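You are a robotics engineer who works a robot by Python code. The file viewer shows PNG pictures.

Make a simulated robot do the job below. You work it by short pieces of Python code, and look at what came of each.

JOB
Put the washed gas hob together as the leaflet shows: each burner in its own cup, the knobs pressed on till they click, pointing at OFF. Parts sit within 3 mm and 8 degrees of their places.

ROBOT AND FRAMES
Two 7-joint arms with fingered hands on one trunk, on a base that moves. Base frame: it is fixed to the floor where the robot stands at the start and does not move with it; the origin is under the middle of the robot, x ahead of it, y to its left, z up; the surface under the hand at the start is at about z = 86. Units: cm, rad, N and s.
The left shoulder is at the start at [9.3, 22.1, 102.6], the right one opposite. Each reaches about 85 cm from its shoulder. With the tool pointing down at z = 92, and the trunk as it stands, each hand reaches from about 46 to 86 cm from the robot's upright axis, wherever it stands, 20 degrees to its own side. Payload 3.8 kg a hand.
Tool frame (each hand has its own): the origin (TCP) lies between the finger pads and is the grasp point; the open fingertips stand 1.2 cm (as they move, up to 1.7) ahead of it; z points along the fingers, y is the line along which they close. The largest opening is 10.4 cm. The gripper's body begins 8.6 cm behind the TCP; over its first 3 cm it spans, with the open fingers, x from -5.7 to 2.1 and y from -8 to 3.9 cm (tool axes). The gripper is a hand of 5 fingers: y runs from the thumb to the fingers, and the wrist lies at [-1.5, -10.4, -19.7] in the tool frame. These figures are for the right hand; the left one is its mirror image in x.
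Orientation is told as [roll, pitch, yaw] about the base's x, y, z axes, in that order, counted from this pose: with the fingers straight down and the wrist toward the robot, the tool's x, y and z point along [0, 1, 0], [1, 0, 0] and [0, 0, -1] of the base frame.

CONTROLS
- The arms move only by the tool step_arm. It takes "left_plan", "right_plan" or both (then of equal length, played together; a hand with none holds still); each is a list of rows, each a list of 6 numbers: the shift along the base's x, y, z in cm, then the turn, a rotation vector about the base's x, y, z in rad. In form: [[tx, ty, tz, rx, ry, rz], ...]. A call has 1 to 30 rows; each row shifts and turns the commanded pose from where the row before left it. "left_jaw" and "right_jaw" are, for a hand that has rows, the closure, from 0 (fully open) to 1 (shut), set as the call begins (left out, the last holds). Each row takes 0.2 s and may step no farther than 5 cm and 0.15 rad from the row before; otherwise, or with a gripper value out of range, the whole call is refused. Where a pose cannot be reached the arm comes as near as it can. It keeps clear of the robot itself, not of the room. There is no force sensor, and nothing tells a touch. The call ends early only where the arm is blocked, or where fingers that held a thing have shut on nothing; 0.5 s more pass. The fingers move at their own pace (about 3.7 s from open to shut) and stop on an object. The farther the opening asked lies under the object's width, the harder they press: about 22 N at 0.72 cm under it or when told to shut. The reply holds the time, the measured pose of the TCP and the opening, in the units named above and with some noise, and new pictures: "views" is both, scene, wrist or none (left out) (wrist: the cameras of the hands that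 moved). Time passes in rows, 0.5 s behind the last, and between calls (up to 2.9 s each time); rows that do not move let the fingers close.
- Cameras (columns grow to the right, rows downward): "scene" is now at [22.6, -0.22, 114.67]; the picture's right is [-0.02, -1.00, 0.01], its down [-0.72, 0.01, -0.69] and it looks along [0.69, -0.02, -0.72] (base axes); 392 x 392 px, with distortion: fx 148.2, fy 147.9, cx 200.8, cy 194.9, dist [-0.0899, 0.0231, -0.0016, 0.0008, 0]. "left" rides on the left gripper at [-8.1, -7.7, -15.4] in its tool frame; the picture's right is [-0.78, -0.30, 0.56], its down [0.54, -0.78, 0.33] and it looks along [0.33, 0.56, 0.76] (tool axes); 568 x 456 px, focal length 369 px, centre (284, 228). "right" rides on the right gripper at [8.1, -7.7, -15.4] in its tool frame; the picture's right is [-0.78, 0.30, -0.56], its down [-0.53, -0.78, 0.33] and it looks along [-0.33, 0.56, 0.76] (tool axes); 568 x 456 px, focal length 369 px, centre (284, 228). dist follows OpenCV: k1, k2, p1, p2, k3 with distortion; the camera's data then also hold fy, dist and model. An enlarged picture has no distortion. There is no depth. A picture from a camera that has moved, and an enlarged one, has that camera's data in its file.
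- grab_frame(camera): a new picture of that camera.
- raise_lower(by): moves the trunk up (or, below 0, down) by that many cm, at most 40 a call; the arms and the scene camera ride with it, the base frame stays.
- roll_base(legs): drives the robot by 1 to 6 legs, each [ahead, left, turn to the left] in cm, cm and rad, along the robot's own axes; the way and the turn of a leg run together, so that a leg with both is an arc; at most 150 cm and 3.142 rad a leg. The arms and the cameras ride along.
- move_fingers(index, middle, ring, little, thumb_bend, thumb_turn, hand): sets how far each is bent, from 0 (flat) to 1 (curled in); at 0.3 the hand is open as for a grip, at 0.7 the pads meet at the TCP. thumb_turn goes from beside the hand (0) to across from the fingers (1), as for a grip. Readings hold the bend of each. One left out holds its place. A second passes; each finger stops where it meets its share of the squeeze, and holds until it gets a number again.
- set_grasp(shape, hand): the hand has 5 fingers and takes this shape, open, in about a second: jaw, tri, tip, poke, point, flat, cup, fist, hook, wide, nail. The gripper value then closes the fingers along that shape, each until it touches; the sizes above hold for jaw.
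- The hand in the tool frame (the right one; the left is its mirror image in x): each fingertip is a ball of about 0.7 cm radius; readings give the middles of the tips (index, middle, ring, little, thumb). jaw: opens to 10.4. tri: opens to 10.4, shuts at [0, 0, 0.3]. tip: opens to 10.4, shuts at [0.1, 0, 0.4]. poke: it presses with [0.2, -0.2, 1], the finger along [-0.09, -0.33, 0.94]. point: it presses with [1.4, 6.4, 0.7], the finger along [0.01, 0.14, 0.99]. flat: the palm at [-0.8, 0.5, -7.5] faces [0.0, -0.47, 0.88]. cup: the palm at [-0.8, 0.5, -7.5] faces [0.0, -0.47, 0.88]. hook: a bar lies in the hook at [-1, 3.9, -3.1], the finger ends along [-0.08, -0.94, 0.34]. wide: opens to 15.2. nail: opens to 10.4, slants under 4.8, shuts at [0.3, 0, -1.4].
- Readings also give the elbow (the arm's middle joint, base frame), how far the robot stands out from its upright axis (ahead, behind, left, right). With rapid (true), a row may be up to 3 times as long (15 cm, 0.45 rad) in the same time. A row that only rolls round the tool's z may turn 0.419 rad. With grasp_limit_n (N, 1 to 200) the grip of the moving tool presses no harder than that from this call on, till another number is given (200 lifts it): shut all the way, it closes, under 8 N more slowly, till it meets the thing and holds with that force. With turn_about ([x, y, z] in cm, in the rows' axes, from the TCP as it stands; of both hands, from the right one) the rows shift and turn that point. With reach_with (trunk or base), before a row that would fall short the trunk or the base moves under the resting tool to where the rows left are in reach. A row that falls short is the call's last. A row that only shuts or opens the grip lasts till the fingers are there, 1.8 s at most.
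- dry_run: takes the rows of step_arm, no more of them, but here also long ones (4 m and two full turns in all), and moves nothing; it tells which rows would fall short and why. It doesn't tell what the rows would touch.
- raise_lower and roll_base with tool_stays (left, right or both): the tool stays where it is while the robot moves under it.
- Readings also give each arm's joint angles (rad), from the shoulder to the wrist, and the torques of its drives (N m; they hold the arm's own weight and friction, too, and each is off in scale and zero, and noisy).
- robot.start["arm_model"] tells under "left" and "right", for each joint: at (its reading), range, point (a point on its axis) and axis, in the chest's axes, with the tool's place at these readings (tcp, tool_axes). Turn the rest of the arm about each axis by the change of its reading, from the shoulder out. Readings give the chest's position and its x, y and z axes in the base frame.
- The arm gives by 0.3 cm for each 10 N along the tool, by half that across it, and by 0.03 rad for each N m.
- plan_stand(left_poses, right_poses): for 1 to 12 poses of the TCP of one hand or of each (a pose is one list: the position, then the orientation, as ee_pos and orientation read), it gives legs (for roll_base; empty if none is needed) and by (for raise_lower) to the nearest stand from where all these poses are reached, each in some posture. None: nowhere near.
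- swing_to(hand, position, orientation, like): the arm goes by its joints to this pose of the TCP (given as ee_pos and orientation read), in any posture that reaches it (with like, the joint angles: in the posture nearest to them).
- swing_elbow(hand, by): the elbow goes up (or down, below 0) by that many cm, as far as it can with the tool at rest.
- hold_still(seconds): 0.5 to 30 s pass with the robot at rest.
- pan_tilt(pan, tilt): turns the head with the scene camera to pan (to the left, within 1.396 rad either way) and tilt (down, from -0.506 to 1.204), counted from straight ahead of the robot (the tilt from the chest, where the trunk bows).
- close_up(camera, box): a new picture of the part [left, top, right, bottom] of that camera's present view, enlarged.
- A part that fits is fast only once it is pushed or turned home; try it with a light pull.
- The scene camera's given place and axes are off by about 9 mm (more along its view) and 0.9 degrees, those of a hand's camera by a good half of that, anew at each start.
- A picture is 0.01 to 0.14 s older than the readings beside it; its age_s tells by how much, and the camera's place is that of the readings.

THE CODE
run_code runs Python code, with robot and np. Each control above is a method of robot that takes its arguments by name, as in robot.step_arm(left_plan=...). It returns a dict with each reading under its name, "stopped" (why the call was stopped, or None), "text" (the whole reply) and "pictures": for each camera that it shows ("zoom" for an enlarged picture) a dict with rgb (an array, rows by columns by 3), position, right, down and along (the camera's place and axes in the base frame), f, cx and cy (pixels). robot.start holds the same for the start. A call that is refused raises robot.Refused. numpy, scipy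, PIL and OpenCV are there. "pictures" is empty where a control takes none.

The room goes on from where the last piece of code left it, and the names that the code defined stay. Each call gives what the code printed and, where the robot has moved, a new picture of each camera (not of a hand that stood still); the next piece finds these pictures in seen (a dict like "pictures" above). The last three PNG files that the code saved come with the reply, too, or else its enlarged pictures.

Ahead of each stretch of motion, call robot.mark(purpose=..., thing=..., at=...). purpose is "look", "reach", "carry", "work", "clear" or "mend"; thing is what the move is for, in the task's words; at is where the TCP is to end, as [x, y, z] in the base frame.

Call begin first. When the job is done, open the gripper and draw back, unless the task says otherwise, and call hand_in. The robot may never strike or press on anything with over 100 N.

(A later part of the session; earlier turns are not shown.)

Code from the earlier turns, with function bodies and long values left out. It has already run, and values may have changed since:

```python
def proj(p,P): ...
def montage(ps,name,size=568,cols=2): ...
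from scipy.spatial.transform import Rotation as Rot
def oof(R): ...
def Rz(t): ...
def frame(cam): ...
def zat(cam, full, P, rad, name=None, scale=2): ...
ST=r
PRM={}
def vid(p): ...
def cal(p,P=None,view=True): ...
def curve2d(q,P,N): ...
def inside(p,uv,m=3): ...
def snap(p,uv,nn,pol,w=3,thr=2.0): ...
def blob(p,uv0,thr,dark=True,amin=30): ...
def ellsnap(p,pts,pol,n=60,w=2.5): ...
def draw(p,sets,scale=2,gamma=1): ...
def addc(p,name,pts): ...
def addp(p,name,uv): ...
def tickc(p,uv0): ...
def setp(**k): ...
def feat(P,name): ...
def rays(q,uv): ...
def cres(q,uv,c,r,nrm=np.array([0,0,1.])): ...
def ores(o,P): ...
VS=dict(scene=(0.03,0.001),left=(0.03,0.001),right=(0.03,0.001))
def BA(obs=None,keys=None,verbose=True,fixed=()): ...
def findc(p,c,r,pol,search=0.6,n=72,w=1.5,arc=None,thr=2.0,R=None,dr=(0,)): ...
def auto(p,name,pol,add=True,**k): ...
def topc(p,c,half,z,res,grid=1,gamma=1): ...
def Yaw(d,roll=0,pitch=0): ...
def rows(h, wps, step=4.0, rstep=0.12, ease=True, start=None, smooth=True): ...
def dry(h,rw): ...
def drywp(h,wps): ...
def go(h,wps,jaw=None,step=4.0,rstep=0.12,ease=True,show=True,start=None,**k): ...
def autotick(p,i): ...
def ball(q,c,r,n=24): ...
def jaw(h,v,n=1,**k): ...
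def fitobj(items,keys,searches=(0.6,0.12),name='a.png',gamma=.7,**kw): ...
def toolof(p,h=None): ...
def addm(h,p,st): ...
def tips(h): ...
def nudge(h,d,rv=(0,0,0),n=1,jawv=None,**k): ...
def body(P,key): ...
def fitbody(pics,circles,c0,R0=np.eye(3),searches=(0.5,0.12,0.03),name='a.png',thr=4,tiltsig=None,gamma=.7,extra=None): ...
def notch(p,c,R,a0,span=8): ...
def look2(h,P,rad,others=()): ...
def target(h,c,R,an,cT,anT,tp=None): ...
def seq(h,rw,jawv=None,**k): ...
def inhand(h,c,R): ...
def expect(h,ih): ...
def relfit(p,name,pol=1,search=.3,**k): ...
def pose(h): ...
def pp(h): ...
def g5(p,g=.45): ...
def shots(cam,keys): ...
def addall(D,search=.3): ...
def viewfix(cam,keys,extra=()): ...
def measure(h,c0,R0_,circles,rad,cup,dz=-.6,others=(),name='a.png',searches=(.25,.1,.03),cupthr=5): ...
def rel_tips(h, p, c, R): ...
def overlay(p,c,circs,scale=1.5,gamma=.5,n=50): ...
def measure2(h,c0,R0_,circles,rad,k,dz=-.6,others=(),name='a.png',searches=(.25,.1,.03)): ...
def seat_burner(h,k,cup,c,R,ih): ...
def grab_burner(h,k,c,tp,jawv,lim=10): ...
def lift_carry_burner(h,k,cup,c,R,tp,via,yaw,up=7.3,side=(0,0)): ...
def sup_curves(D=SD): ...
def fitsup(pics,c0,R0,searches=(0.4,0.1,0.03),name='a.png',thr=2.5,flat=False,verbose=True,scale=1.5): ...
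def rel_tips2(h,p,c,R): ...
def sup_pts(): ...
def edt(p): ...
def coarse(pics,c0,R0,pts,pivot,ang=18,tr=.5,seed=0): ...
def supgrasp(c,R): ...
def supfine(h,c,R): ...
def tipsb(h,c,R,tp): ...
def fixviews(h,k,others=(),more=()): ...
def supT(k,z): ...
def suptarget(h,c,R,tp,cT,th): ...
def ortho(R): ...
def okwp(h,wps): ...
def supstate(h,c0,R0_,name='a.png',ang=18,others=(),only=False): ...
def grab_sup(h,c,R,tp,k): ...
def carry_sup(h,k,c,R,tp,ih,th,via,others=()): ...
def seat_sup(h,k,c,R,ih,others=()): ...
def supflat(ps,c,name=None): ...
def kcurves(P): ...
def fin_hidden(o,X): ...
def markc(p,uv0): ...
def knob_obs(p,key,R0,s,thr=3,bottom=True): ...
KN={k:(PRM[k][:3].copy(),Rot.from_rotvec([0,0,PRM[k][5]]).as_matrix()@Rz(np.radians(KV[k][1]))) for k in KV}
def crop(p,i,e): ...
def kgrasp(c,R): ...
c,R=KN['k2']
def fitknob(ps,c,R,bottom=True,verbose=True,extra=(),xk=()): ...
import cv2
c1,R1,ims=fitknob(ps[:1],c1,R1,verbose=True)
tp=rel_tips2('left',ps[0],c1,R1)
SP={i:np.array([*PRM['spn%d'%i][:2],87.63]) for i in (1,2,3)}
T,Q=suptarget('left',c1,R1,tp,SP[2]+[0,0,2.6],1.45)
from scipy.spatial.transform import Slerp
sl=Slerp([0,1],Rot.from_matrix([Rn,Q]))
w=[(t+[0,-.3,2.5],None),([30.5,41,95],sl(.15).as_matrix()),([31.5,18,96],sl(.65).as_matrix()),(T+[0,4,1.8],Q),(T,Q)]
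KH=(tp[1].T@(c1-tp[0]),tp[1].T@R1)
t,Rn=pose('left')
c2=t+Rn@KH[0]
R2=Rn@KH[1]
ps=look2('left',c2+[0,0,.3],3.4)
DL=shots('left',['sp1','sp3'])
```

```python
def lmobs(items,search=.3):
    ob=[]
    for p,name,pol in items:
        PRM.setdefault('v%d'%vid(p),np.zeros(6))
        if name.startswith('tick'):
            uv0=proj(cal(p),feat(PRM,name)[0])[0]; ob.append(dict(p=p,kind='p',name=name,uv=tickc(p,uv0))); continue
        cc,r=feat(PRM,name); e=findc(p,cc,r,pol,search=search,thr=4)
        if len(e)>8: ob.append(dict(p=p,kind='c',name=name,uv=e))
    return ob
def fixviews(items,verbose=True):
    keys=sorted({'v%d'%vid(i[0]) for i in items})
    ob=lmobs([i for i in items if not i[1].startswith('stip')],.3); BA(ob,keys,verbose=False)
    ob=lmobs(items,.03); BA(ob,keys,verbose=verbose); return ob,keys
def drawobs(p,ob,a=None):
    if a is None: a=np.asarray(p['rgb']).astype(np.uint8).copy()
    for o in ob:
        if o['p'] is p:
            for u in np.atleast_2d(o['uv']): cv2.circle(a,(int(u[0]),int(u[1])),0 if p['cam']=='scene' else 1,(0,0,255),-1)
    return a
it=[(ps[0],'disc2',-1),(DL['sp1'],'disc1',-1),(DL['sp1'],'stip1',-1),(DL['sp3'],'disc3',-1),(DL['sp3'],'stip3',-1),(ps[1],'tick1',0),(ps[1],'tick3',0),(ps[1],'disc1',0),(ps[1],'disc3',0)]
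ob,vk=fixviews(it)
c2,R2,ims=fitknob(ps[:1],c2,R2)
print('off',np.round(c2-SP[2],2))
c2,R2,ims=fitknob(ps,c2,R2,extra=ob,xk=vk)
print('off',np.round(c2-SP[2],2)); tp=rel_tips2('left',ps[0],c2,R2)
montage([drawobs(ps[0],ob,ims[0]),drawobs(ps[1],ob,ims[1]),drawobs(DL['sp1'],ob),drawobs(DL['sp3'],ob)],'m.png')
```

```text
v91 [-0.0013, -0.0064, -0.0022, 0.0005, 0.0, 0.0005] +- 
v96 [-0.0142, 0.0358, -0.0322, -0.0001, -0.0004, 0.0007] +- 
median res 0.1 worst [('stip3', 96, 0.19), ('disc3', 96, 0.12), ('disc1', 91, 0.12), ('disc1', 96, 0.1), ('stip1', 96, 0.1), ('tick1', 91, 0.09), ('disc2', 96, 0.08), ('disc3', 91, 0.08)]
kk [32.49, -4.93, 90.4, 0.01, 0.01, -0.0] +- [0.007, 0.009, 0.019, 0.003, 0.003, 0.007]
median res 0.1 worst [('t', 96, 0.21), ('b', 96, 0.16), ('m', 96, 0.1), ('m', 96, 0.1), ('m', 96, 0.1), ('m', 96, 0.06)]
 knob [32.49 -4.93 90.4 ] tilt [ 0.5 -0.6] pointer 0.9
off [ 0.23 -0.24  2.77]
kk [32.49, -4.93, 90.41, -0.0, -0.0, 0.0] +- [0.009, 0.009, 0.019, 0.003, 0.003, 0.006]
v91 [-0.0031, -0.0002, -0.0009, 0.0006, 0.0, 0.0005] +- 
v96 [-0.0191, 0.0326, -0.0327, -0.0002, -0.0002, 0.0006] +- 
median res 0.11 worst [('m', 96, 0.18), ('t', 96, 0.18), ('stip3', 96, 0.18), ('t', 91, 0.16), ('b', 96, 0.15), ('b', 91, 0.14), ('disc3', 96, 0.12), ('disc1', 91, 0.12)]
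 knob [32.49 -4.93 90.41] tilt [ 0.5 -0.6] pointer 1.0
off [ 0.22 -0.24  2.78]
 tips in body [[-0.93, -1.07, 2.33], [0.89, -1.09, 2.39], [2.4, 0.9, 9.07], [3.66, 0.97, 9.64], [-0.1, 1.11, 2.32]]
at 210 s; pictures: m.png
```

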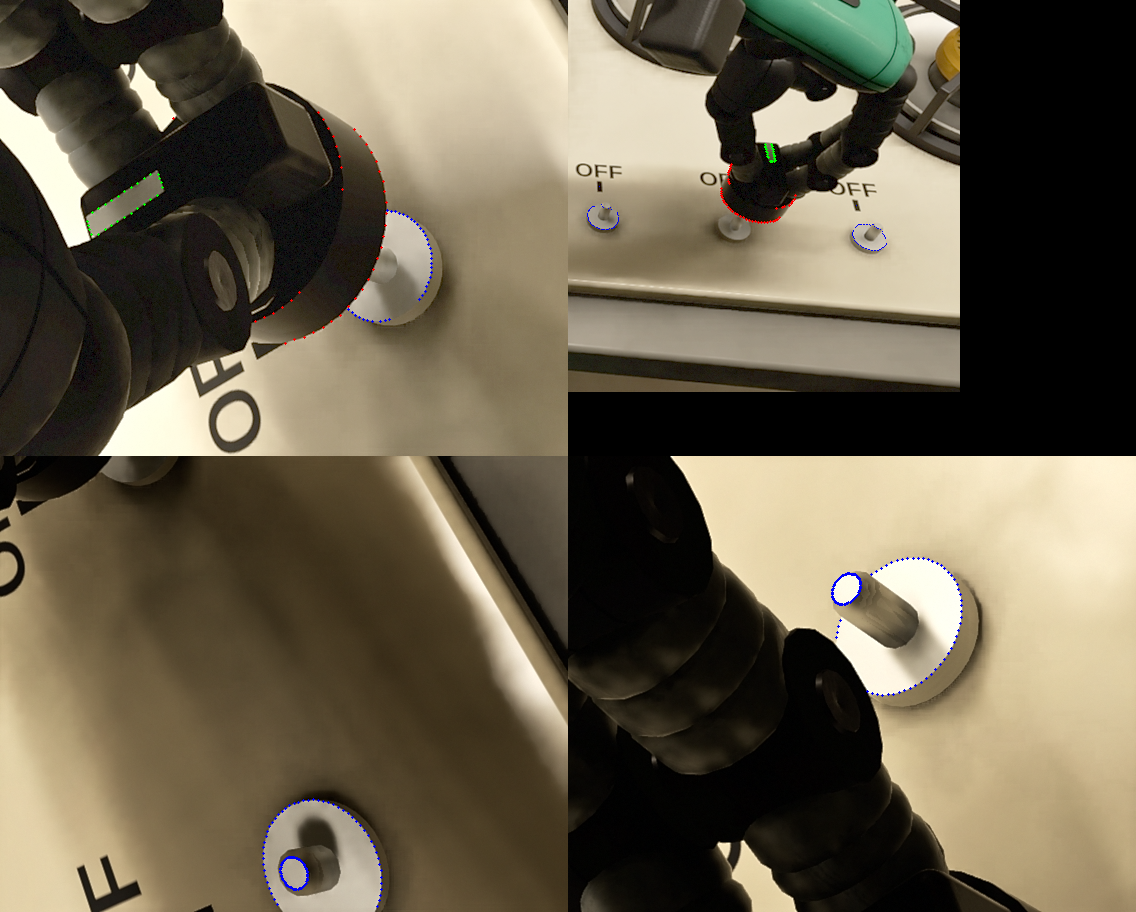

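```python
def kmove(h,c,R,tp,cT,n=2,yaw=1.45,rot=True):
    if rot:
        T,Q=suptarget(h,c,R,tp,cT,yaw); d=np.r_[T-tp[0],Rot.from_matrix(Q@tp[1].T).as_rotvec()]
    else: d=np.r_[cT-c,0,0,0]
    print(' delta',np.round(d,3)); return seq(h,[d/n]*n)
def kmeas(h,i,c,R,hitems,sitems):
    ps=look2(h,c+[0,0,.6],3.4); D=shots(h,sorted({'sp'+n[-1] for n,_ in hitems if n[-1]!=str(i)}))
    it=[(ps[0] if n[-1]==str(i) else D['sp'+n[-1]],n,pol) for n,pol in hitems if n[-1]==str(i) or 'sp'+n[-1] in D]+[(ps[1],n,0) for n in sitems]
    ob,vk=fixviews(it,False)
    c,R,ims=fitknob(ps,c,R,extra=ob,xk=sorted(set(vk)|{'v%d'%vid(p) for p in ps}))
    print(' OFF',np.round(c-SP[i],2)); tp=rel_tips2(h,ps[0],c,R); print(' tool',np.round(tp[0],2),'torques',ST[h+'_joint torques'])
    montage([drawobs(ps[0],ob,ims[0]),drawobs(ps[1],ob,ims[1])]+[drawobs(D[k],ob) for k in D if k!='full'],'m.png')
    return c,R,tp
kmove('left',c2,R2,tp,SP[2]+[0,0,1.42])
HI=[('disc1',-1),('stip1',-1),('disc3',-1)]; SI=['tick1','tick3','disc1','disc3']
c2,R2,tp=kmeas('left',2,SP[2]+[0,0,1.42],Rz(np.radians(1.45)),HI,SI)
```

```text
delta [-0.246  0.265 -1.358 -0.01  -0.008  0.008]
t=210.8 stopped=None
 left pos [32.17, -4.45, 91.38] ori [0.005, -0.048, -1.564] gap 1.28 q [1.286, 0.258, -1.283, 1.635, 1.381, -1.094, -0.318] elbow [21.35, 37.23, 105.61]
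 left joints allow a turn about the tool's z of: [1.571, -2.967]
 pose [32.11 -4.52 91.4 ] [  0.27  -2.71 -89.62]
kk [32.15, -4.56, 88.9, 0.0, -0.0, -0.01] +- [0.009, 0.008, 0.021, 0.003, 0.003, 0.006]
v91 [-0.0115, -0.0125, -0.0336, 0.0003, 0.0003, 0.0006] +- 
v97 [-0.0042, 0.0631, -0.087, 0.0001, -0.0008, 0.0005] +- 
median res 0.12 worst [('t', 91, 0.28), ('b', 97, 0.23), ('t', 97, 0.22), ('m', 97, 0.2), ('b', 91, 0.18), ('disc1', 91, 0.17), ('tick1', 91, 0.15), ('m', 97, 0.13)]
 knob [32.15 -4.56 88.9 ] tilt [-0.1 -0.2] pointer 0.7
 OFF [-0.11  0.13  1.27]
 tips in body [[-0.86, -1.11, 2.29], [0.87, -1.09, 2.39], [2.36, 0.92, 9.07], [3.62, 1.01, 9.64], [-0.05, 1.08, 2.3]]
 tool [32.08 -4.49 91.48] torques [14.42, -0.41, 7.62, 4.05, 0.24, 0.95, -0.09]
at 211 s; pictures: scene, left, m.png
```

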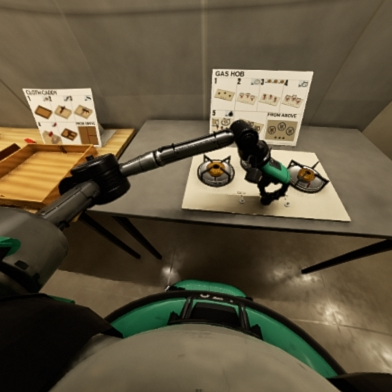

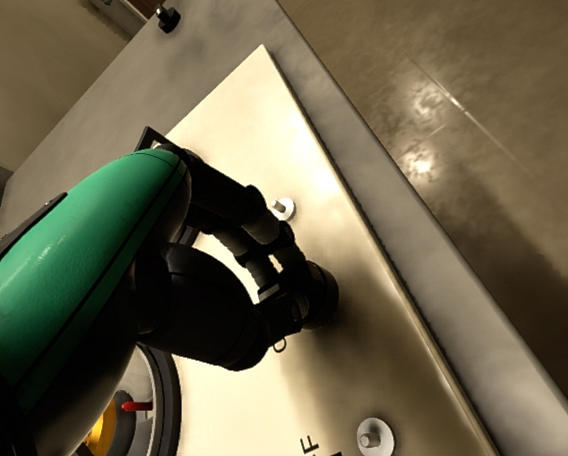

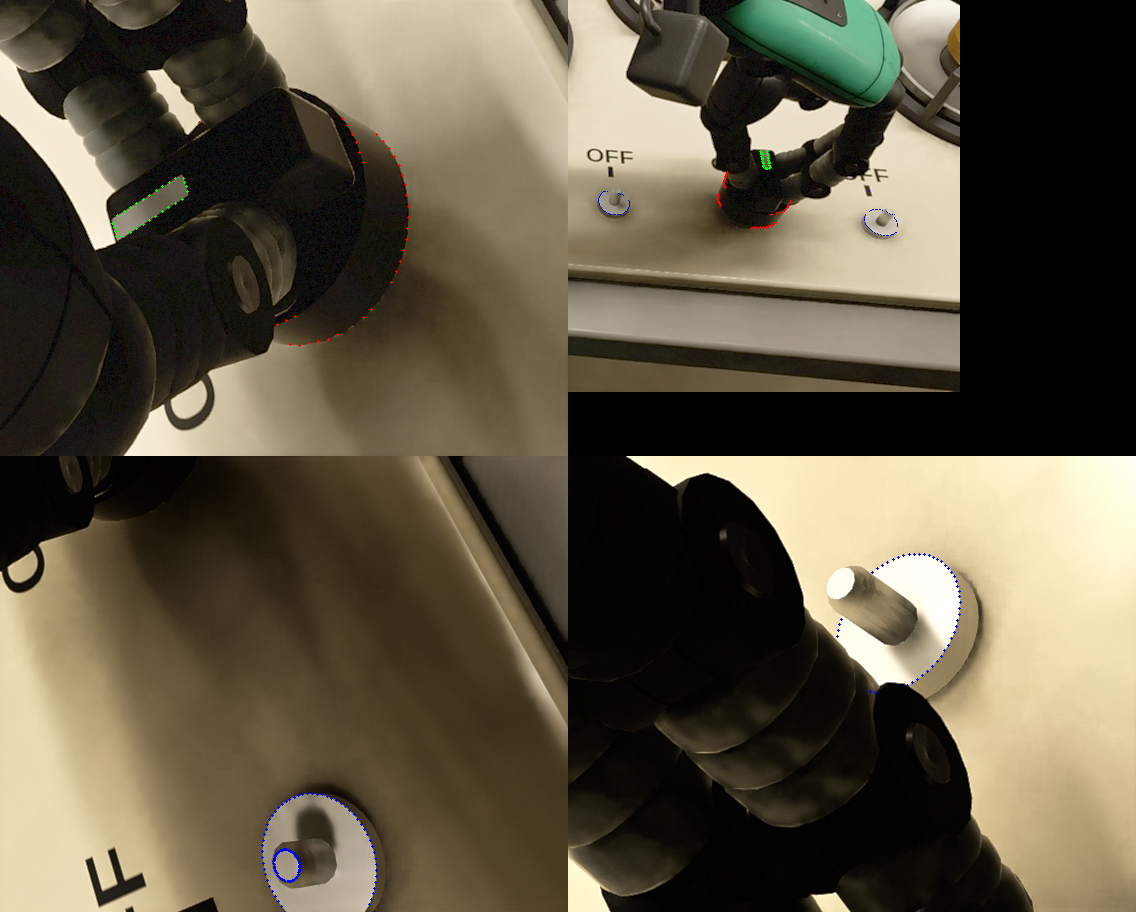

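```python
seq('left',[[0.09,-0.11,0.0]])
c2,R2,tp=kmeas('left',2,SP[2]+[0,0,1.27],Rz(np.radians(1.45)),HI,SI)
```

```text
t=211.2 stopped=None
 left pos [32.25, -4.41, 91.31] ori [0.005, -0.045, -1.565] gap 1.28 q [1.286, 0.26, -1.283, 1.632, 1.384, -1.094, -0.323] elbow [21.65, 37.33, 105.65]
 left joints allow a turn about the tool's z of: [1.571, -2.967]
 pose [32.21 -4.4  91.37] [  0.3   -2.65 -89.61]
kk [32.25, -4.48, 88.84, 0.0, -0.0, -0.01] +- [0.009, 0.008, 0.021, 0.003, 0.003, 0.006]
v91 [-0.0029, -0.004, -0.0154, 0.0005, 0.0, 0.0007] +- 
v98 [-0.0112, 0.0087, 0.0077, 0.0008, 0.0012, 0.0019] +- 
median res 0.11499999999999999 worst [('t', 98, 0.23), ('b', 98, 0.23), ('m', 98, 0.22), ('tick1', 91, 0.18), ('m', 98, 0.15), ('disc3', 98, 0.15), ('stip1', 98, 0.14), ('t', 91, 0.12)]
 knob [32.25 -4.48 88.84] tilt [-0.1 -0.1] pointer 0.7
 OFF [-0.01  0.21  1.21]
 tips in body [[-0.85, -1.11, 2.29], [0.87, -1.09, 2.38], [2.36, 0.91, 9.07], [3.62, 1.0, 9.64], [-0.05, 1.08, 2.3]]
 tool [32.17 -4.4  91.42] torques [14.21, -0.12, 7.77, 4.01, 0.26, 0.96, -0.2]
at 211 s; pictures: scene, m.png
```

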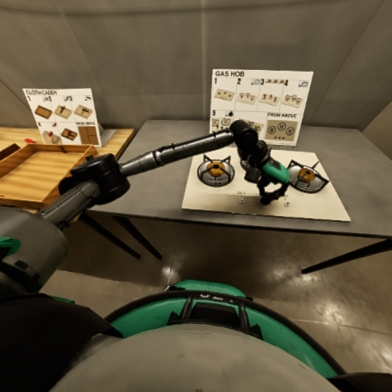

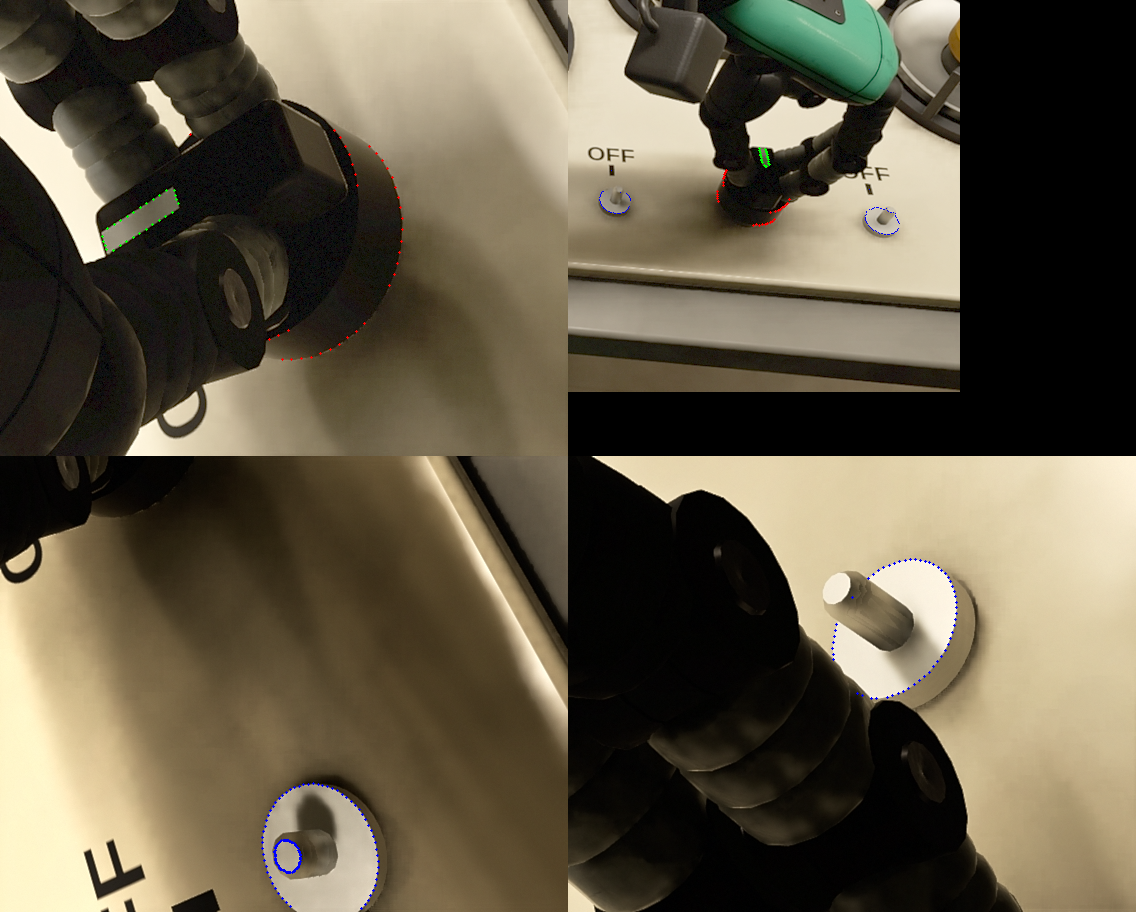

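```python
seq('left',[[0.0,-0.17,0.0],[0,0,-.1],[0,0,-.25]])
c2,R2,tp=kmeas('left',2,SP[2]+[0,0,.9],Rz(np.radians(1.45)),HI,SI)
```

```text
t=212.2 stopped=None
 left pos [32.17, -4.71, 91.05] ori [0.005, -0.045, -1.565] gap 1.28 q [1.281, 0.251, -1.286, 1.625, 1.377, -1.089, -0.323] elbow [21.57, 36.98, 105.59]
 left joints allow a turn about the tool's z of: [1.571, -2.793]
 pose [32.11 -4.72 91.01] [  0.27  -2.63 -89.7 ]
kk [32.23, -4.76, 88.47, 0.01, -0.01, -0.01] +- [0.018, 0.018, 0.028, 0.003, 0.003, 0.007]
v91 [-0.0063, -0.0042, -0.0367, 0.0004, 0.0001, 0.0009] +- 
v99 [-0.0684, 0.0427, -0.0516, 0.0001, -0.0016, -0.0005] +- 
median res 0.12 worst [('b', 99, 0.3), ('t', 99, 0.26), ('m', 99, 0.23), ('t', 91, 0.23), ('disc1', 91, 0.16), ('tick1', 91, 0.15), ('disc3', 99, 0.13), ('m', 91, 0.12)]
 knob [32.23 -4.76 88.47] tilt [-0.4 -0.3] pointer 0.8
 OFF [-0.03 -0.07  0.84]
 tips in body [[-0.86, -1.1, 2.29], [0.87, -1.09, 2.38], [2.4, 0.93, 9.05], [3.66, 1.02, 9.61], [-0.05, 1.08, 2.3]]
 tool [32.14 -4.69 91.05] torques [14.01, -0.12, 7.43, 4.53, 0.23, 1.01, -0.16]
at 212 s; pictures: scene, left, m.png
```

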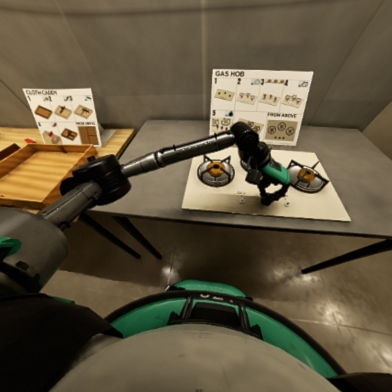

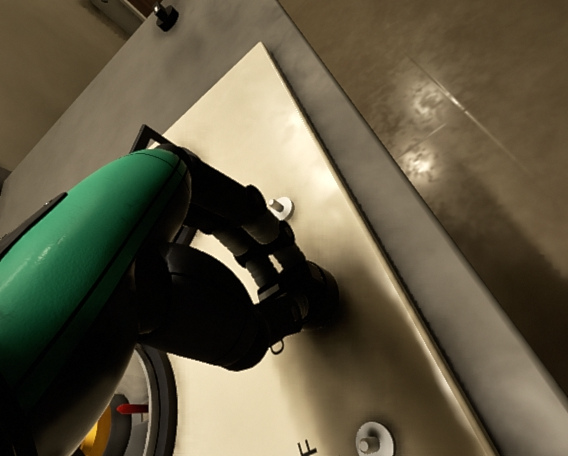

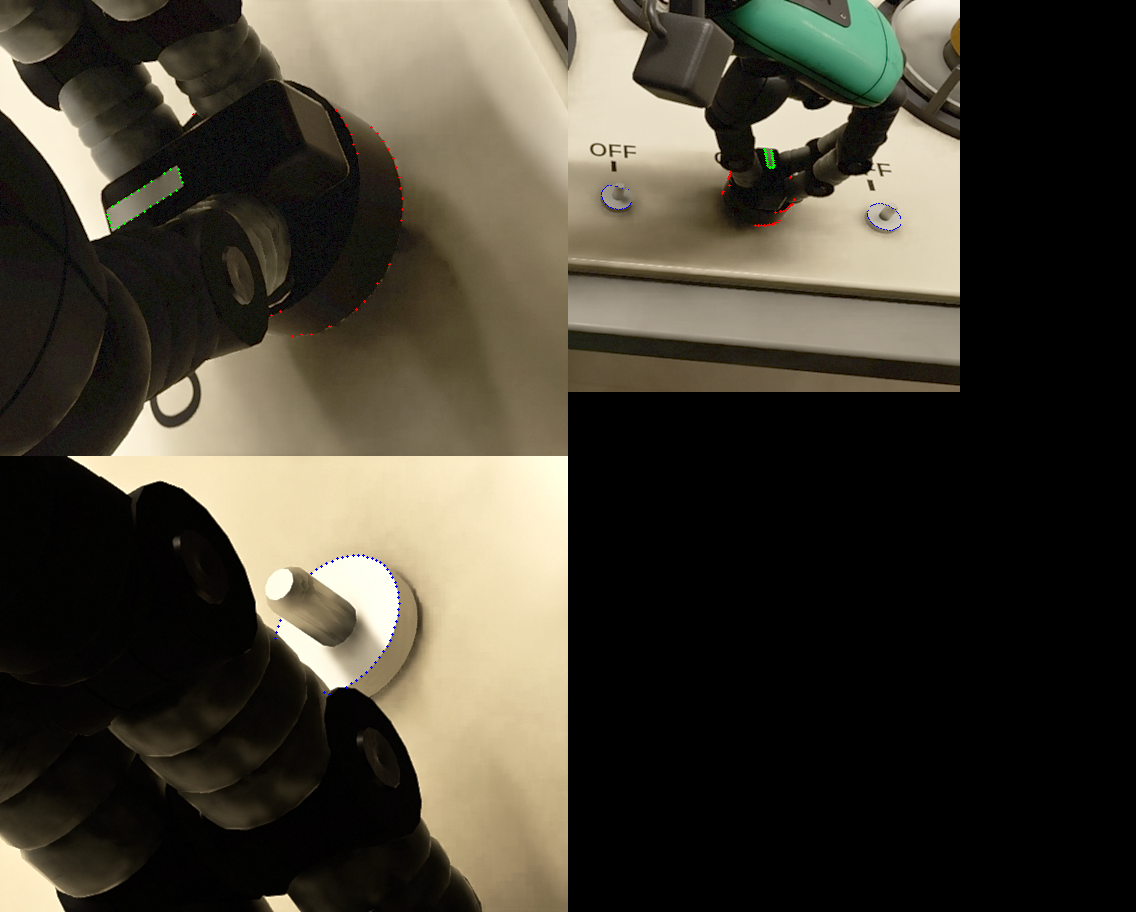

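```python
AM=robot.start['arm_model']; print(str(AM['left'])[:600])
robot.mark(purpose='work',thing='knob',at=[32.15,-4.67,90.0])
TQ0=np.array([14.2,-0.2,7.6,4.2,0.24,0.97,-0.15])
seq('left',[[0.02,0.04,-.35],[0,0,-.35],[0,0,-.3],[0,0,-.25]])
c2,R2,tp=kmeas('left',2,SP[2]+[0,0,.1],Rz(np.radians(1.45)),HI,SI); print(ST['left_fingertips'])
```

```text
{'at': [2.10085, 0.14312, -0.78121, 1.19799, 0.85923, -2.0101, 0.72047], 'range': [[-1.15192, 2.96706], [-0.40143, 2.56563], [-2.56563, 2.56563], [0.03491, 2.51327], [-2.86234, 2.86234], [-2.00713, 2.00713], [-3.00197, 3.00197]], 'point': [[3.96, 15.22, 0.02], [3.96, 22.12, 0.02], [11.44, 23.37, 4.4], [28.09, 24.23, 16.6], [31.33, 19.1, 25.66], [32.61, 5.79, 43.51], [37.05, 5.79, 40.27]], 'axis': [[0.0, -1.0, 0.0001], [-0.5059, 0.0001, 0.8626], [-0.8538, -0.1427, -0.5007], [0.4436, -0.7029, -0.5561], [-0.0571, 0.597, -0.8002], [-0.3877, -0.7519, -0.5333], [-0.8084, -0.0007, 0.5887]], 'slides':
t=213.2 stopped=None
 left pos [32.17, -4.59, 90.06] ori [0.008, -0.05, -1.565] gap 1.28 q [1.265, 0.253, -1.295, 1.616, 1.365, -1.073, -0.333] elbow [21.32, 37.16, 105.3]
 left joints allow a turn about the tool's z of: [1.571, -2.793]
 pose [32.17 -4.65 90.08] [  0.46  -2.86 -89.64]
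kk [32.25, -4.69, 87.64, 0.0, 0.0, -0.01] +- [0.018, 0.019, 0.027, 0.003, 0.003, 0.008]
v100 [-0.0144, 0.0309, -0.0702, -0.0003, -0.0004, -0.0008] +- 
v101 [-0.0035, -0.0012, -0.0167, 0.0003, 0.0003, 0.0004] +- 
median res 0.16 worst [('m', 101, 0.34), ('m', 100, 0.29), ('b', 101, 0.29), ('t', 101, 0.23), ('t', 100, 0.22), ('b', 100, 0.21), ('tick1', 101, 0.2), ('m', 100, 0.19)]
 knob [32.25 -4.69 87.64] tilt [ 0.1 -0.1] pointer 0.6
 OFF [-0.01 -0.    0.01]
 tips in body [[-0.87, -1.14, 2.23], [0.86, -1.12, 2.33], [2.3, 0.91, 9.02], [3.56, 1.0, 9.6], [-0.07, 1.05, 2.24]]
 tool [32.17 -4.64 90.16] torques [10.35, -0.37, 4.06, 3.71, 0.15, 0.51, -0.14]
[[-0.78, 1.18, 0.35], [0.95, 1.16, 0.26], [2.45, -0.52, -6.51], [3.71, -0.59, -7.08], [0.01, -1.01, 0.23]]
at 213 s; pictures: scene, left, m.png
```

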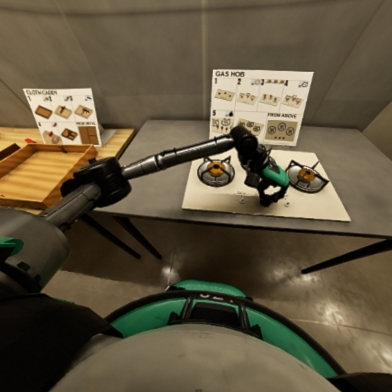

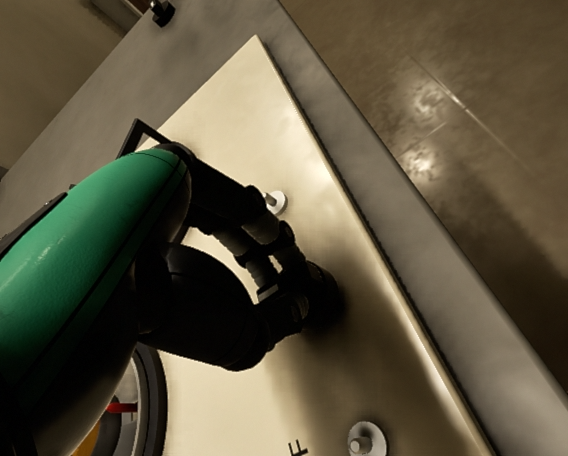

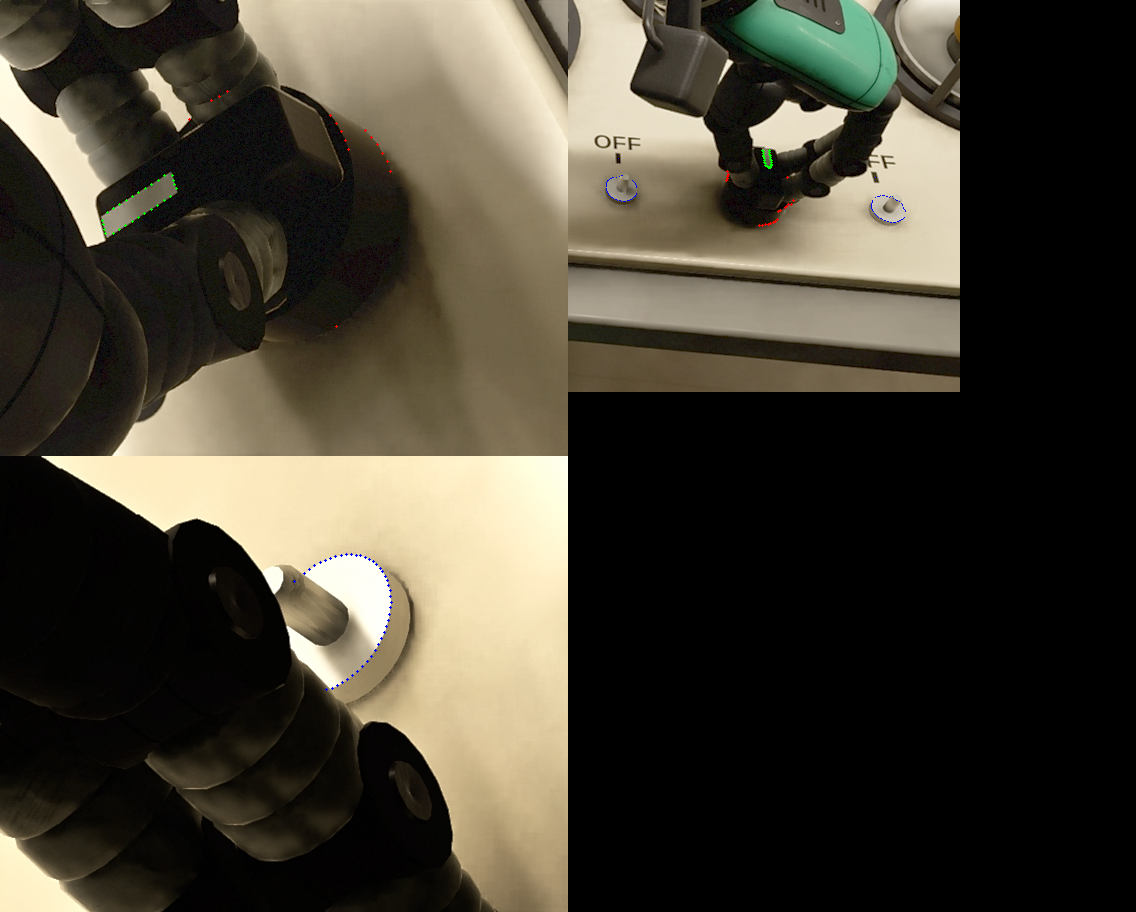

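```python
def jac(h):
    m=AM[h]; q=np.array(ST[h+'_joint angles']); P=np.array(m['point'],float); A=np.array(m['axis'],float); tcp=np.array(m['tcp'],float)
    for i in range(7):
        Rr=Rot.from_rotvec(A[i]/np.linalg.norm(A[i])*(q[i]-m['at'][i])).as_matrix()
        P[i+1:]=(P[i+1:]-P[i])@Rr.T+P[i]; A[i+1:]=A[i+1:]@Rr.T; tcp=Rr@(tcp-P[i])+P[i]
    C=np.array(ST['chest axes'],float).T
    return (np.cross(A,tcp-P)/100)@C.T, C@tcp+np.array(ST['chest position'])
def force(h,T0):
    J,t=jac(h); d=np.array(ST[h+'_joint torques'])-T0; W=1/np.array([.3,.3,.3,.3,.1,.1,.1])
    F=np.linalg.lstsq(J*W[:,None],d*W,rcond=None)[0]; print(' force by hand',np.round(F,1),'(model tcp',np.round(t,1),')'); return F
force('left',TQ0)
seq('left',[[0,0,-.25],[0,0,-.2],[0,0,0]])
force('left',TQ0)
c2,R2,tp=kmeas('left',2,SP[2],Rz(np.radians(1.45)),HI,SI); print(ST['left_fingertips'])
```

```text
force by hand [-1.  -2.9 -8.9] (model tcp [32.2 -4.6 90. ] )
t=213.9 stopped=None
 left pos [32.19, -4.61, 90.03] ori [0.008, -0.051, -1.565] gap 1.29 q [1.264, 0.25, -1.293, 1.613, 1.365, -1.072, -0.337] elbow [21.32, 37.16, 105.3]
 left joints allow a turn about the tool's z of: [1.571, -2.793]
 pose [32.18 -4.67 90.06] [  0.48  -2.92 -89.65]
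 force by hand [  1.4  -6.7 -16.1] (model tcp [32.3 -4.7 90.2] )
kk [32.25, -4.7, 87.63, 0.0, 0.0, -0.01] +- [0.018, 0.02, 0.028, 0.004, 0.003, 0.008]
v100 [0.0035, 0.0351, -0.0671, -0.0001, -0.0006, -0.0009] +- 
v102 [0.0071, -0.003, -0.0055, 0.0004, 0.0001, 0.0006] +- 
median res 0.135 worst [('b', 102, 0.34), ('t', 102, 0.27), ('b', 100, 0.21), ('m', 102, 0.19), ('tick1', 102, 0.19), ('disc1', 102, 0.19), ('m', 100, 0.14), ('t', 100, 0.14)]
 knob [32.25 -4.7  87.63] tilt [ 0.2 -0.1] pointer 0.7
 OFF [-0.01 -0.01  0.  ]
 tips in body [[-0.87, -1.15, 2.2], [0.86, -1.13, 2.31], [2.29, 0.9, 9.0], [3.54, 0.99, 9.58], [-0.07, 1.04, 2.21]]
 tool [32.18 -4.66 90.13] torques [8.34, -0.61, 1.9, 2.01, -0.48, 0.52, -0.31]
[[-0.78, 1.18, 0.35], [0.95, 1.16, 0.26], [2.45, -0.52, -6.51], [3.71, -0.59, -7.08], [0.01, -1.01, 0.23]]
at 214 s; pictures: scene, m.png
```

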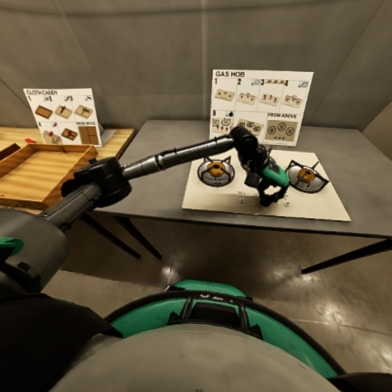

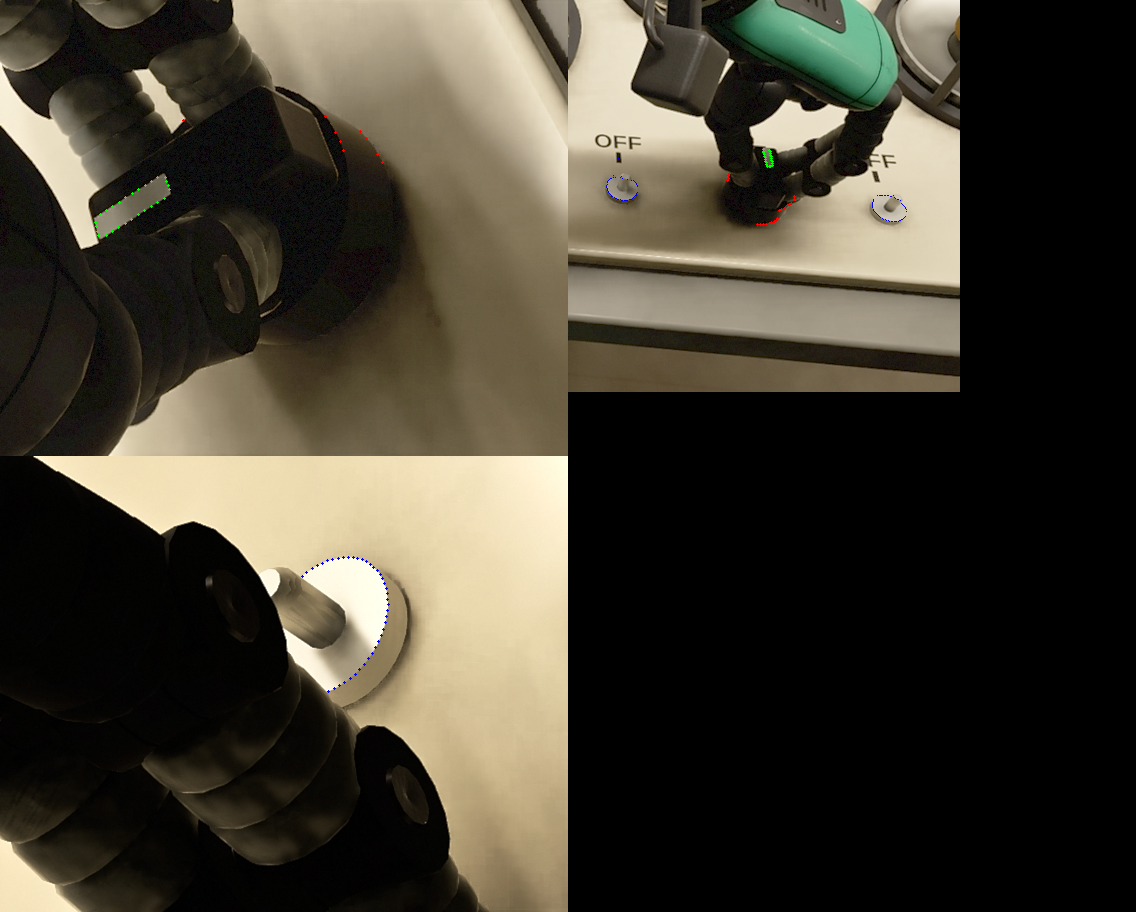

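```python
seq('left',[[0,0,.28]])
force('left',TQ0); print(ST['left_joint torques'])
```

```text
t=214.4 stopped=None
 left pos [32.19, -4.62, 90.05] ori [0.006, -0.047, -1.565] gap 1.29 q [1.265, 0.25, -1.293, 1.613, 1.365, -1.075, -0.335] elbow [21.32, 37.16, 105.3]
 left joints allow a turn about the tool's z of: [1.571, -2.793]
 pose [32.19 -4.68 90.08] [  0.38  -2.74 -89.66]
 force by hand [ 1.  -4.4 -9.5] (model tcp [32.2 -4.6 90.1] )
[10.92, -0.42, 4.11, 3.02, -0.2, 0.84, -0.23]
at 214 s; pictures: scene
```

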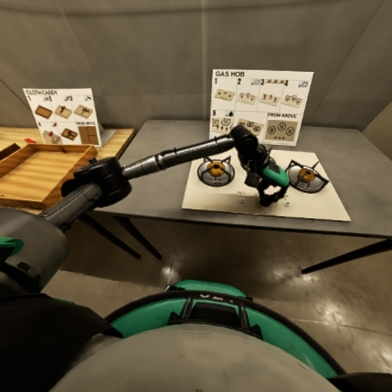

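```python
seq('left',[[0,0.03,.35],[0,0,.32]])
force('left',TQ0)
c2,R2,tp=kmeas('left',2,SP[2],Rz(np.radians(1.45)),HI,SI); print(ST['left_fingertips'])
```

```text
t=215.0 stopped=None
 left pos [32.32, -4.62, 90.22] ori [0.003, -0.046, -1.564] gap 1.25 q [1.267, 0.253, -1.292, 1.618, 1.368, -1.082, -0.333] elbow [20.89, 37.0, 104.65]
 left joints allow a turn about the tool's z of: [1.571, -2.793]
 pose [32.27 -4.66 90.21] [  0.22  -2.62 -89.65]
 force by hand [-0.4  0.3  3.5] (model tcp [32.2 -4.6 90.1] )
kk [32.25, -4.69, 87.65, -0.0, 0.0, -0.01] +- [0.018, 0.019, 0.028, 0.003, 0.003, 0.007]
v103 [0.0261, 0.0164, -0.0721, 0.0001, -0.0003, -0.0006] +- 
v104 [-0.0124, -0.0047, -0.0306, 0.0002, 0.0003, 0.0005] +- 
median res 0.15000000000000002 worst [('b', 104, 0.42), ('t', 104, 0.25), ('b', 103, 0.22), ('m', 103, 0.21), ('disc1', 104, 0.19), ('m', 103, 0.17), ('m', 103, 0.17), ('tick1', 104, 0.16)]
 knob [32.25 -4.69 87.65] tilt [0.1 0. ] pointer 0.6
 OFF [-0.01  0.    0.02]
 tips in body [[-0.86, -1.14, 2.29], [0.87, -1.12, 2.39], [2.33, 0.86, 9.08], [3.59, 0.95, 9.66], [-0.04, 1.1, 2.36]]
 tool [32.18 -4.63 90.24] torques [15.83, -1.42, 8.85, 4.7, 0.34, 1.11, -0.07]
[[-0.78, 1.18, 0.35], [0.95, 1.16, 0.26], [2.45, -0.52, -6.51], [3.71, -0.59, -7.08], [0.03, -1.05, 0.18]]
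at 215 s; pictures: scene, m.png
```

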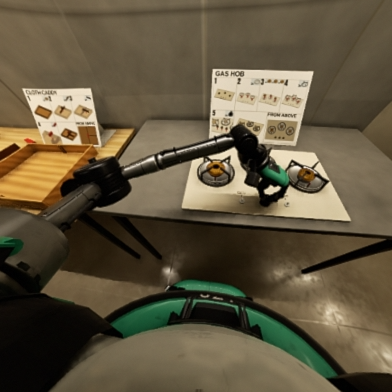

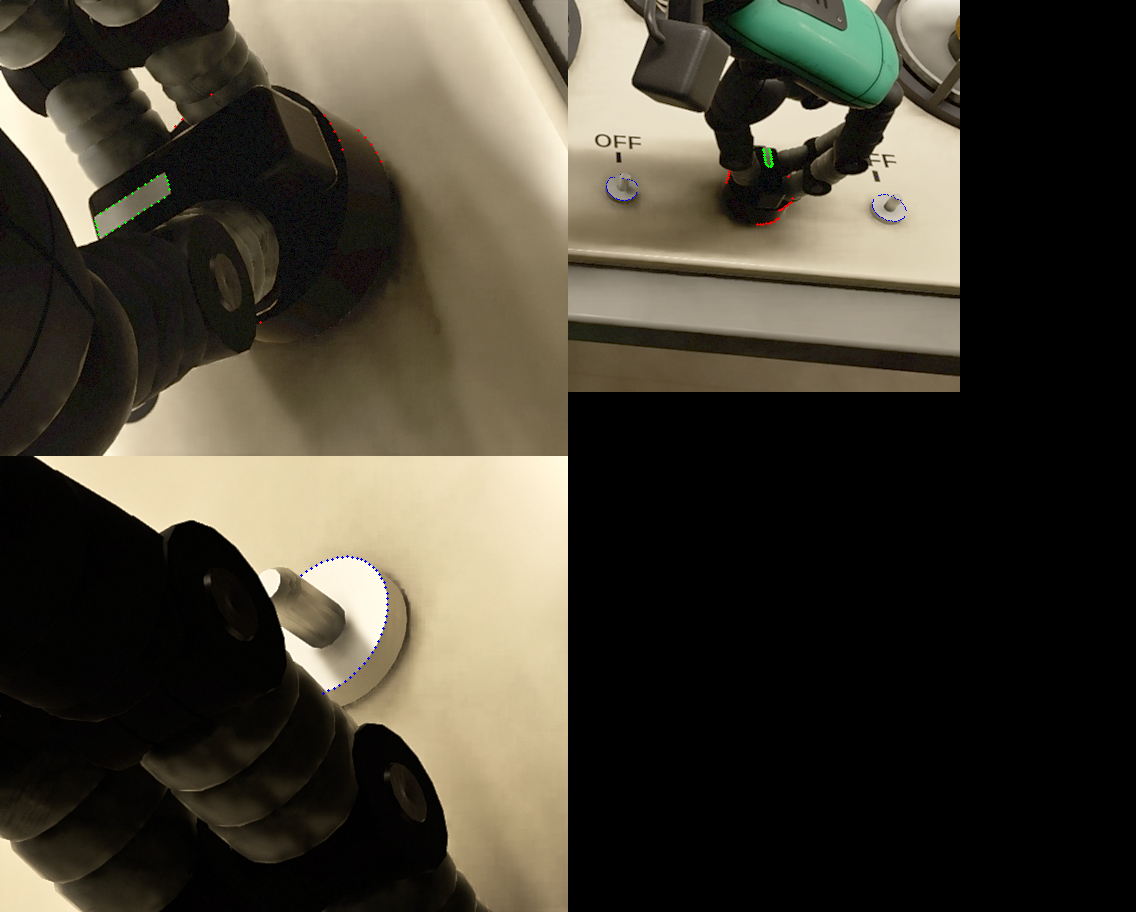

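```python
seq('left',[[0,0,.16]])
force('left',TQ0)
c2,R2,tp=kmeas('left',2,SP[2],Rz(np.radians(1.45)),HI,SI); print(ST['left_fingertips'])
```

```text
t=215.4 stopped=None
 left pos [32.32, -4.63, 90.24] ori [0.003, -0.046, -1.564] gap 1.24 q [1.267, 0.251, -1.292, 1.618, 1.368, -1.082, -0.333] elbow [21.06, 36.84, 104.97]
 left joints allow a turn about the tool's z of: [1.571, -2.793]
 pose [32.27 -4.66 90.23] [  0.22  -2.63 -89.64]
 force by hand [0.3 0.6 4.9] (model tcp [32.2 -4.7 90.1] )
kk [32.26, -4.7, 87.64, -0.0, 0.0, -0.01] +- [0.018, 0.019, 0.027, 0.003, 0.003, 0.007]
v103 [0.0116, 0.0152, -0.0694, 0.0001, -0.0, -0.0004] +- 
v91 [-0.0096, -0.0024, -0.0258, 0.0003, 0.0003, 0.0007] +- 
median res 0.14500000000000002 worst [('b', 91, 0.37), ('m', 103, 0.24), ('m', 103, 0.21), ('m', 91, 0.21), ('tick1', 91, 0.19), ('disc1', 91, 0.19), ('b', 103, 0.18), ('m', 103, 0.15)]
 knob [32.26 -4.7  87.64] tilt [0.2 0. ] pointer 0.6
 OFF [-0.   -0.    0.01]
 tips in body [[-0.86, -1.13, 2.32], [0.87, -1.11, 2.42], [2.33, 0.87, 9.12], [3.59, 0.96, 9.69], [-0.04, 1.1, 2.39]]
 tool [32.19 -4.63 90.26] torques [16.47, -1.13, 9.52, 4.58, 0.33, 1.29, -0.15]
[[-0.78, 1.18, 0.35], [0.95, 1.16, 0.26], [2.45, -0.52, -6.51], [3.71, -0.59, -7.08], [0.03, -1.05, 0.18]]
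at 215 s; pictures: scene, m.png
```

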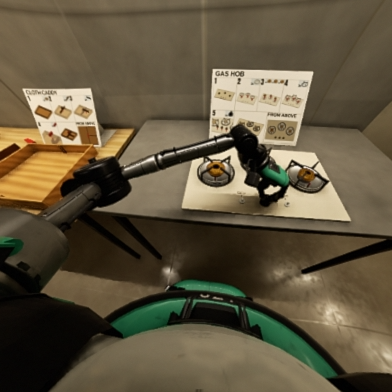

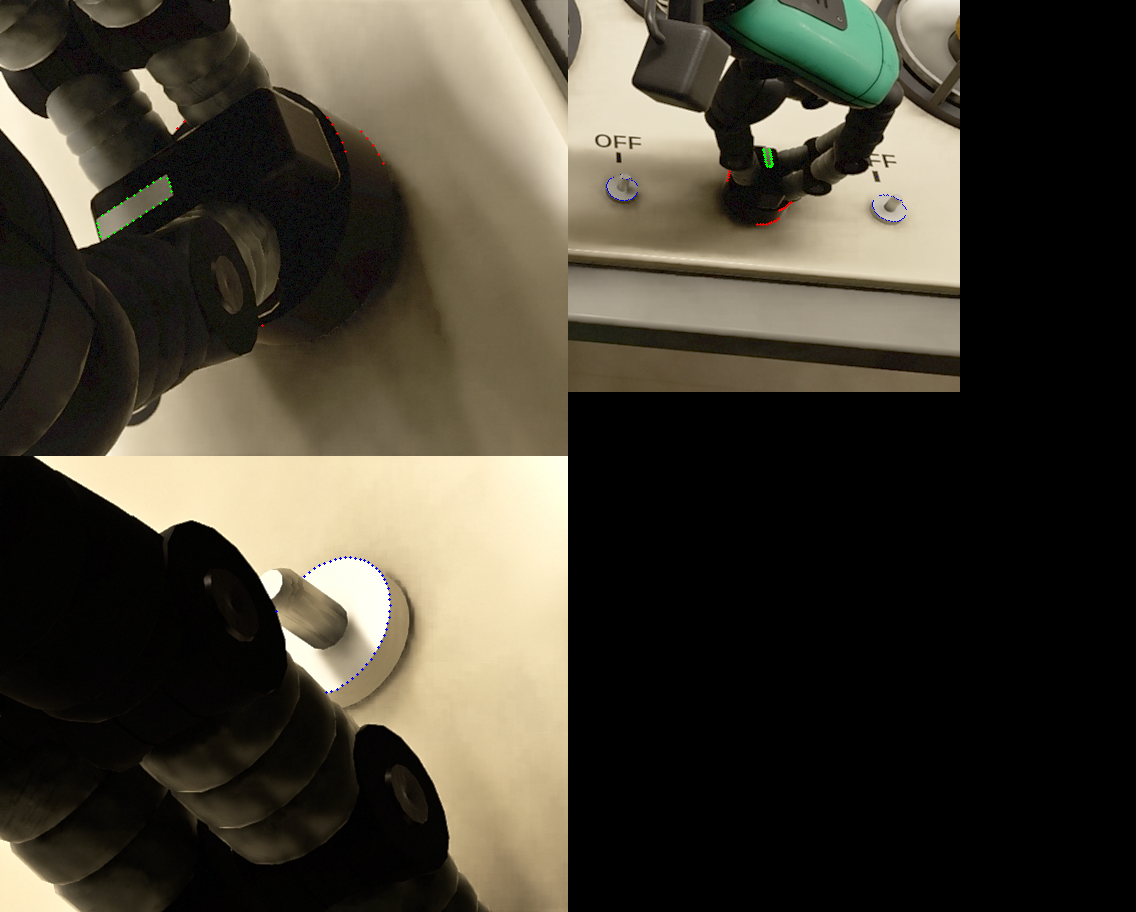

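```python
t,Rn=pose('left')
robot.mark(purpose='clear',thing='knob',at=[float(x) for x in t+[0,0,3]])
seq('left',[[0,0,0]],jawv=0.72); print(ST['left_fingertips'])
c,R=KN['k1']; g,G=kgrasp(c,R)
w=[(t+[0,0,2.5],None),([32.5,2,95.5],None),([36,30,96],Yaw(-93)),(c+[-.7,-3,7.5],G),(c+[0,0,5],G),(c+[0,0,3.7],G)]
if ST['left_finger_gap']>2.2 and okwp('left',w):
    robot.mark(purpose='reach',thing='knob',at=[float(x) for x in c+[0,0,2.6]])
    go('left',w,step=3.5)
    ps=look2('left',c+[0,0,1.4],3.2)
    c1,R1,ims=fitknob(ps[:1],c,R); rel_tips2('left',ps[0],c1,R1)
    fs=frame('scene'); fs['cam']='scene'
    montage(ims+ps[1:]+[zat('scene',cal(fs),SP[2],3)],'m.png')
```

```text
t=216.9 stopped=None
 left pos [32.34, -4.69, 90.39] ori [0.005, -0.046, -1.564] gap 2.94 q [1.269, 0.25, -1.288, 1.614, 1.37, -1.084, -0.333] elbow [21.24, 37.01, 105.19]
 left joints allow a turn about the tool's z of: [1.571, -2.793]
 pose [32.36 -4.67 90.38] [  0.32  -2.63 -89.6 ]
[[-0.76, 2.09, 0.32], [0.82, 2.12, 0.38], [2.48, -0.65, -5.68], [3.73, -0.73, -6.29], [0.06, -2.24, 0.33]]
t=221.4 stopped=None
 left pos [41.99, 50.53, 89.78] ori [-0.005, -0.003, -1.666] gap 2.98 q [1.255, 0.956, -0.99, 0.932, 1.887, -1.709, -1.719] elbow [12.02, 54.99, 109.65]
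 left joints allow a turn about the tool's z of: [1.222, -4.538]
kk [42.12, 50.39, 86.07, -0.0, -0.0, -0.01] +- [0.005, 0.01, 0.018, 0.003, 0.003, 0.008]
median res 0.13 worst [('m', 105, 0.2), ('m', 105, 0.14), ('t', 105, 0.13), ('b', 105, 0.13), ('m', 105, 0.07), ('m', 105, 0.07)]
 knob [42.12 50.39 86.07] tilt [-0.1  0.1] pointer -6.2
 tips in body [[-1.09, -2.06, 3.35], [0.59, -1.97, 3.37], [2.23, 0.9, 9.17], [3.39, 1.15, 9.93], [-0.24, 2.48, 3.38]]
at 221 s; pictures: scene, left, m.png
```

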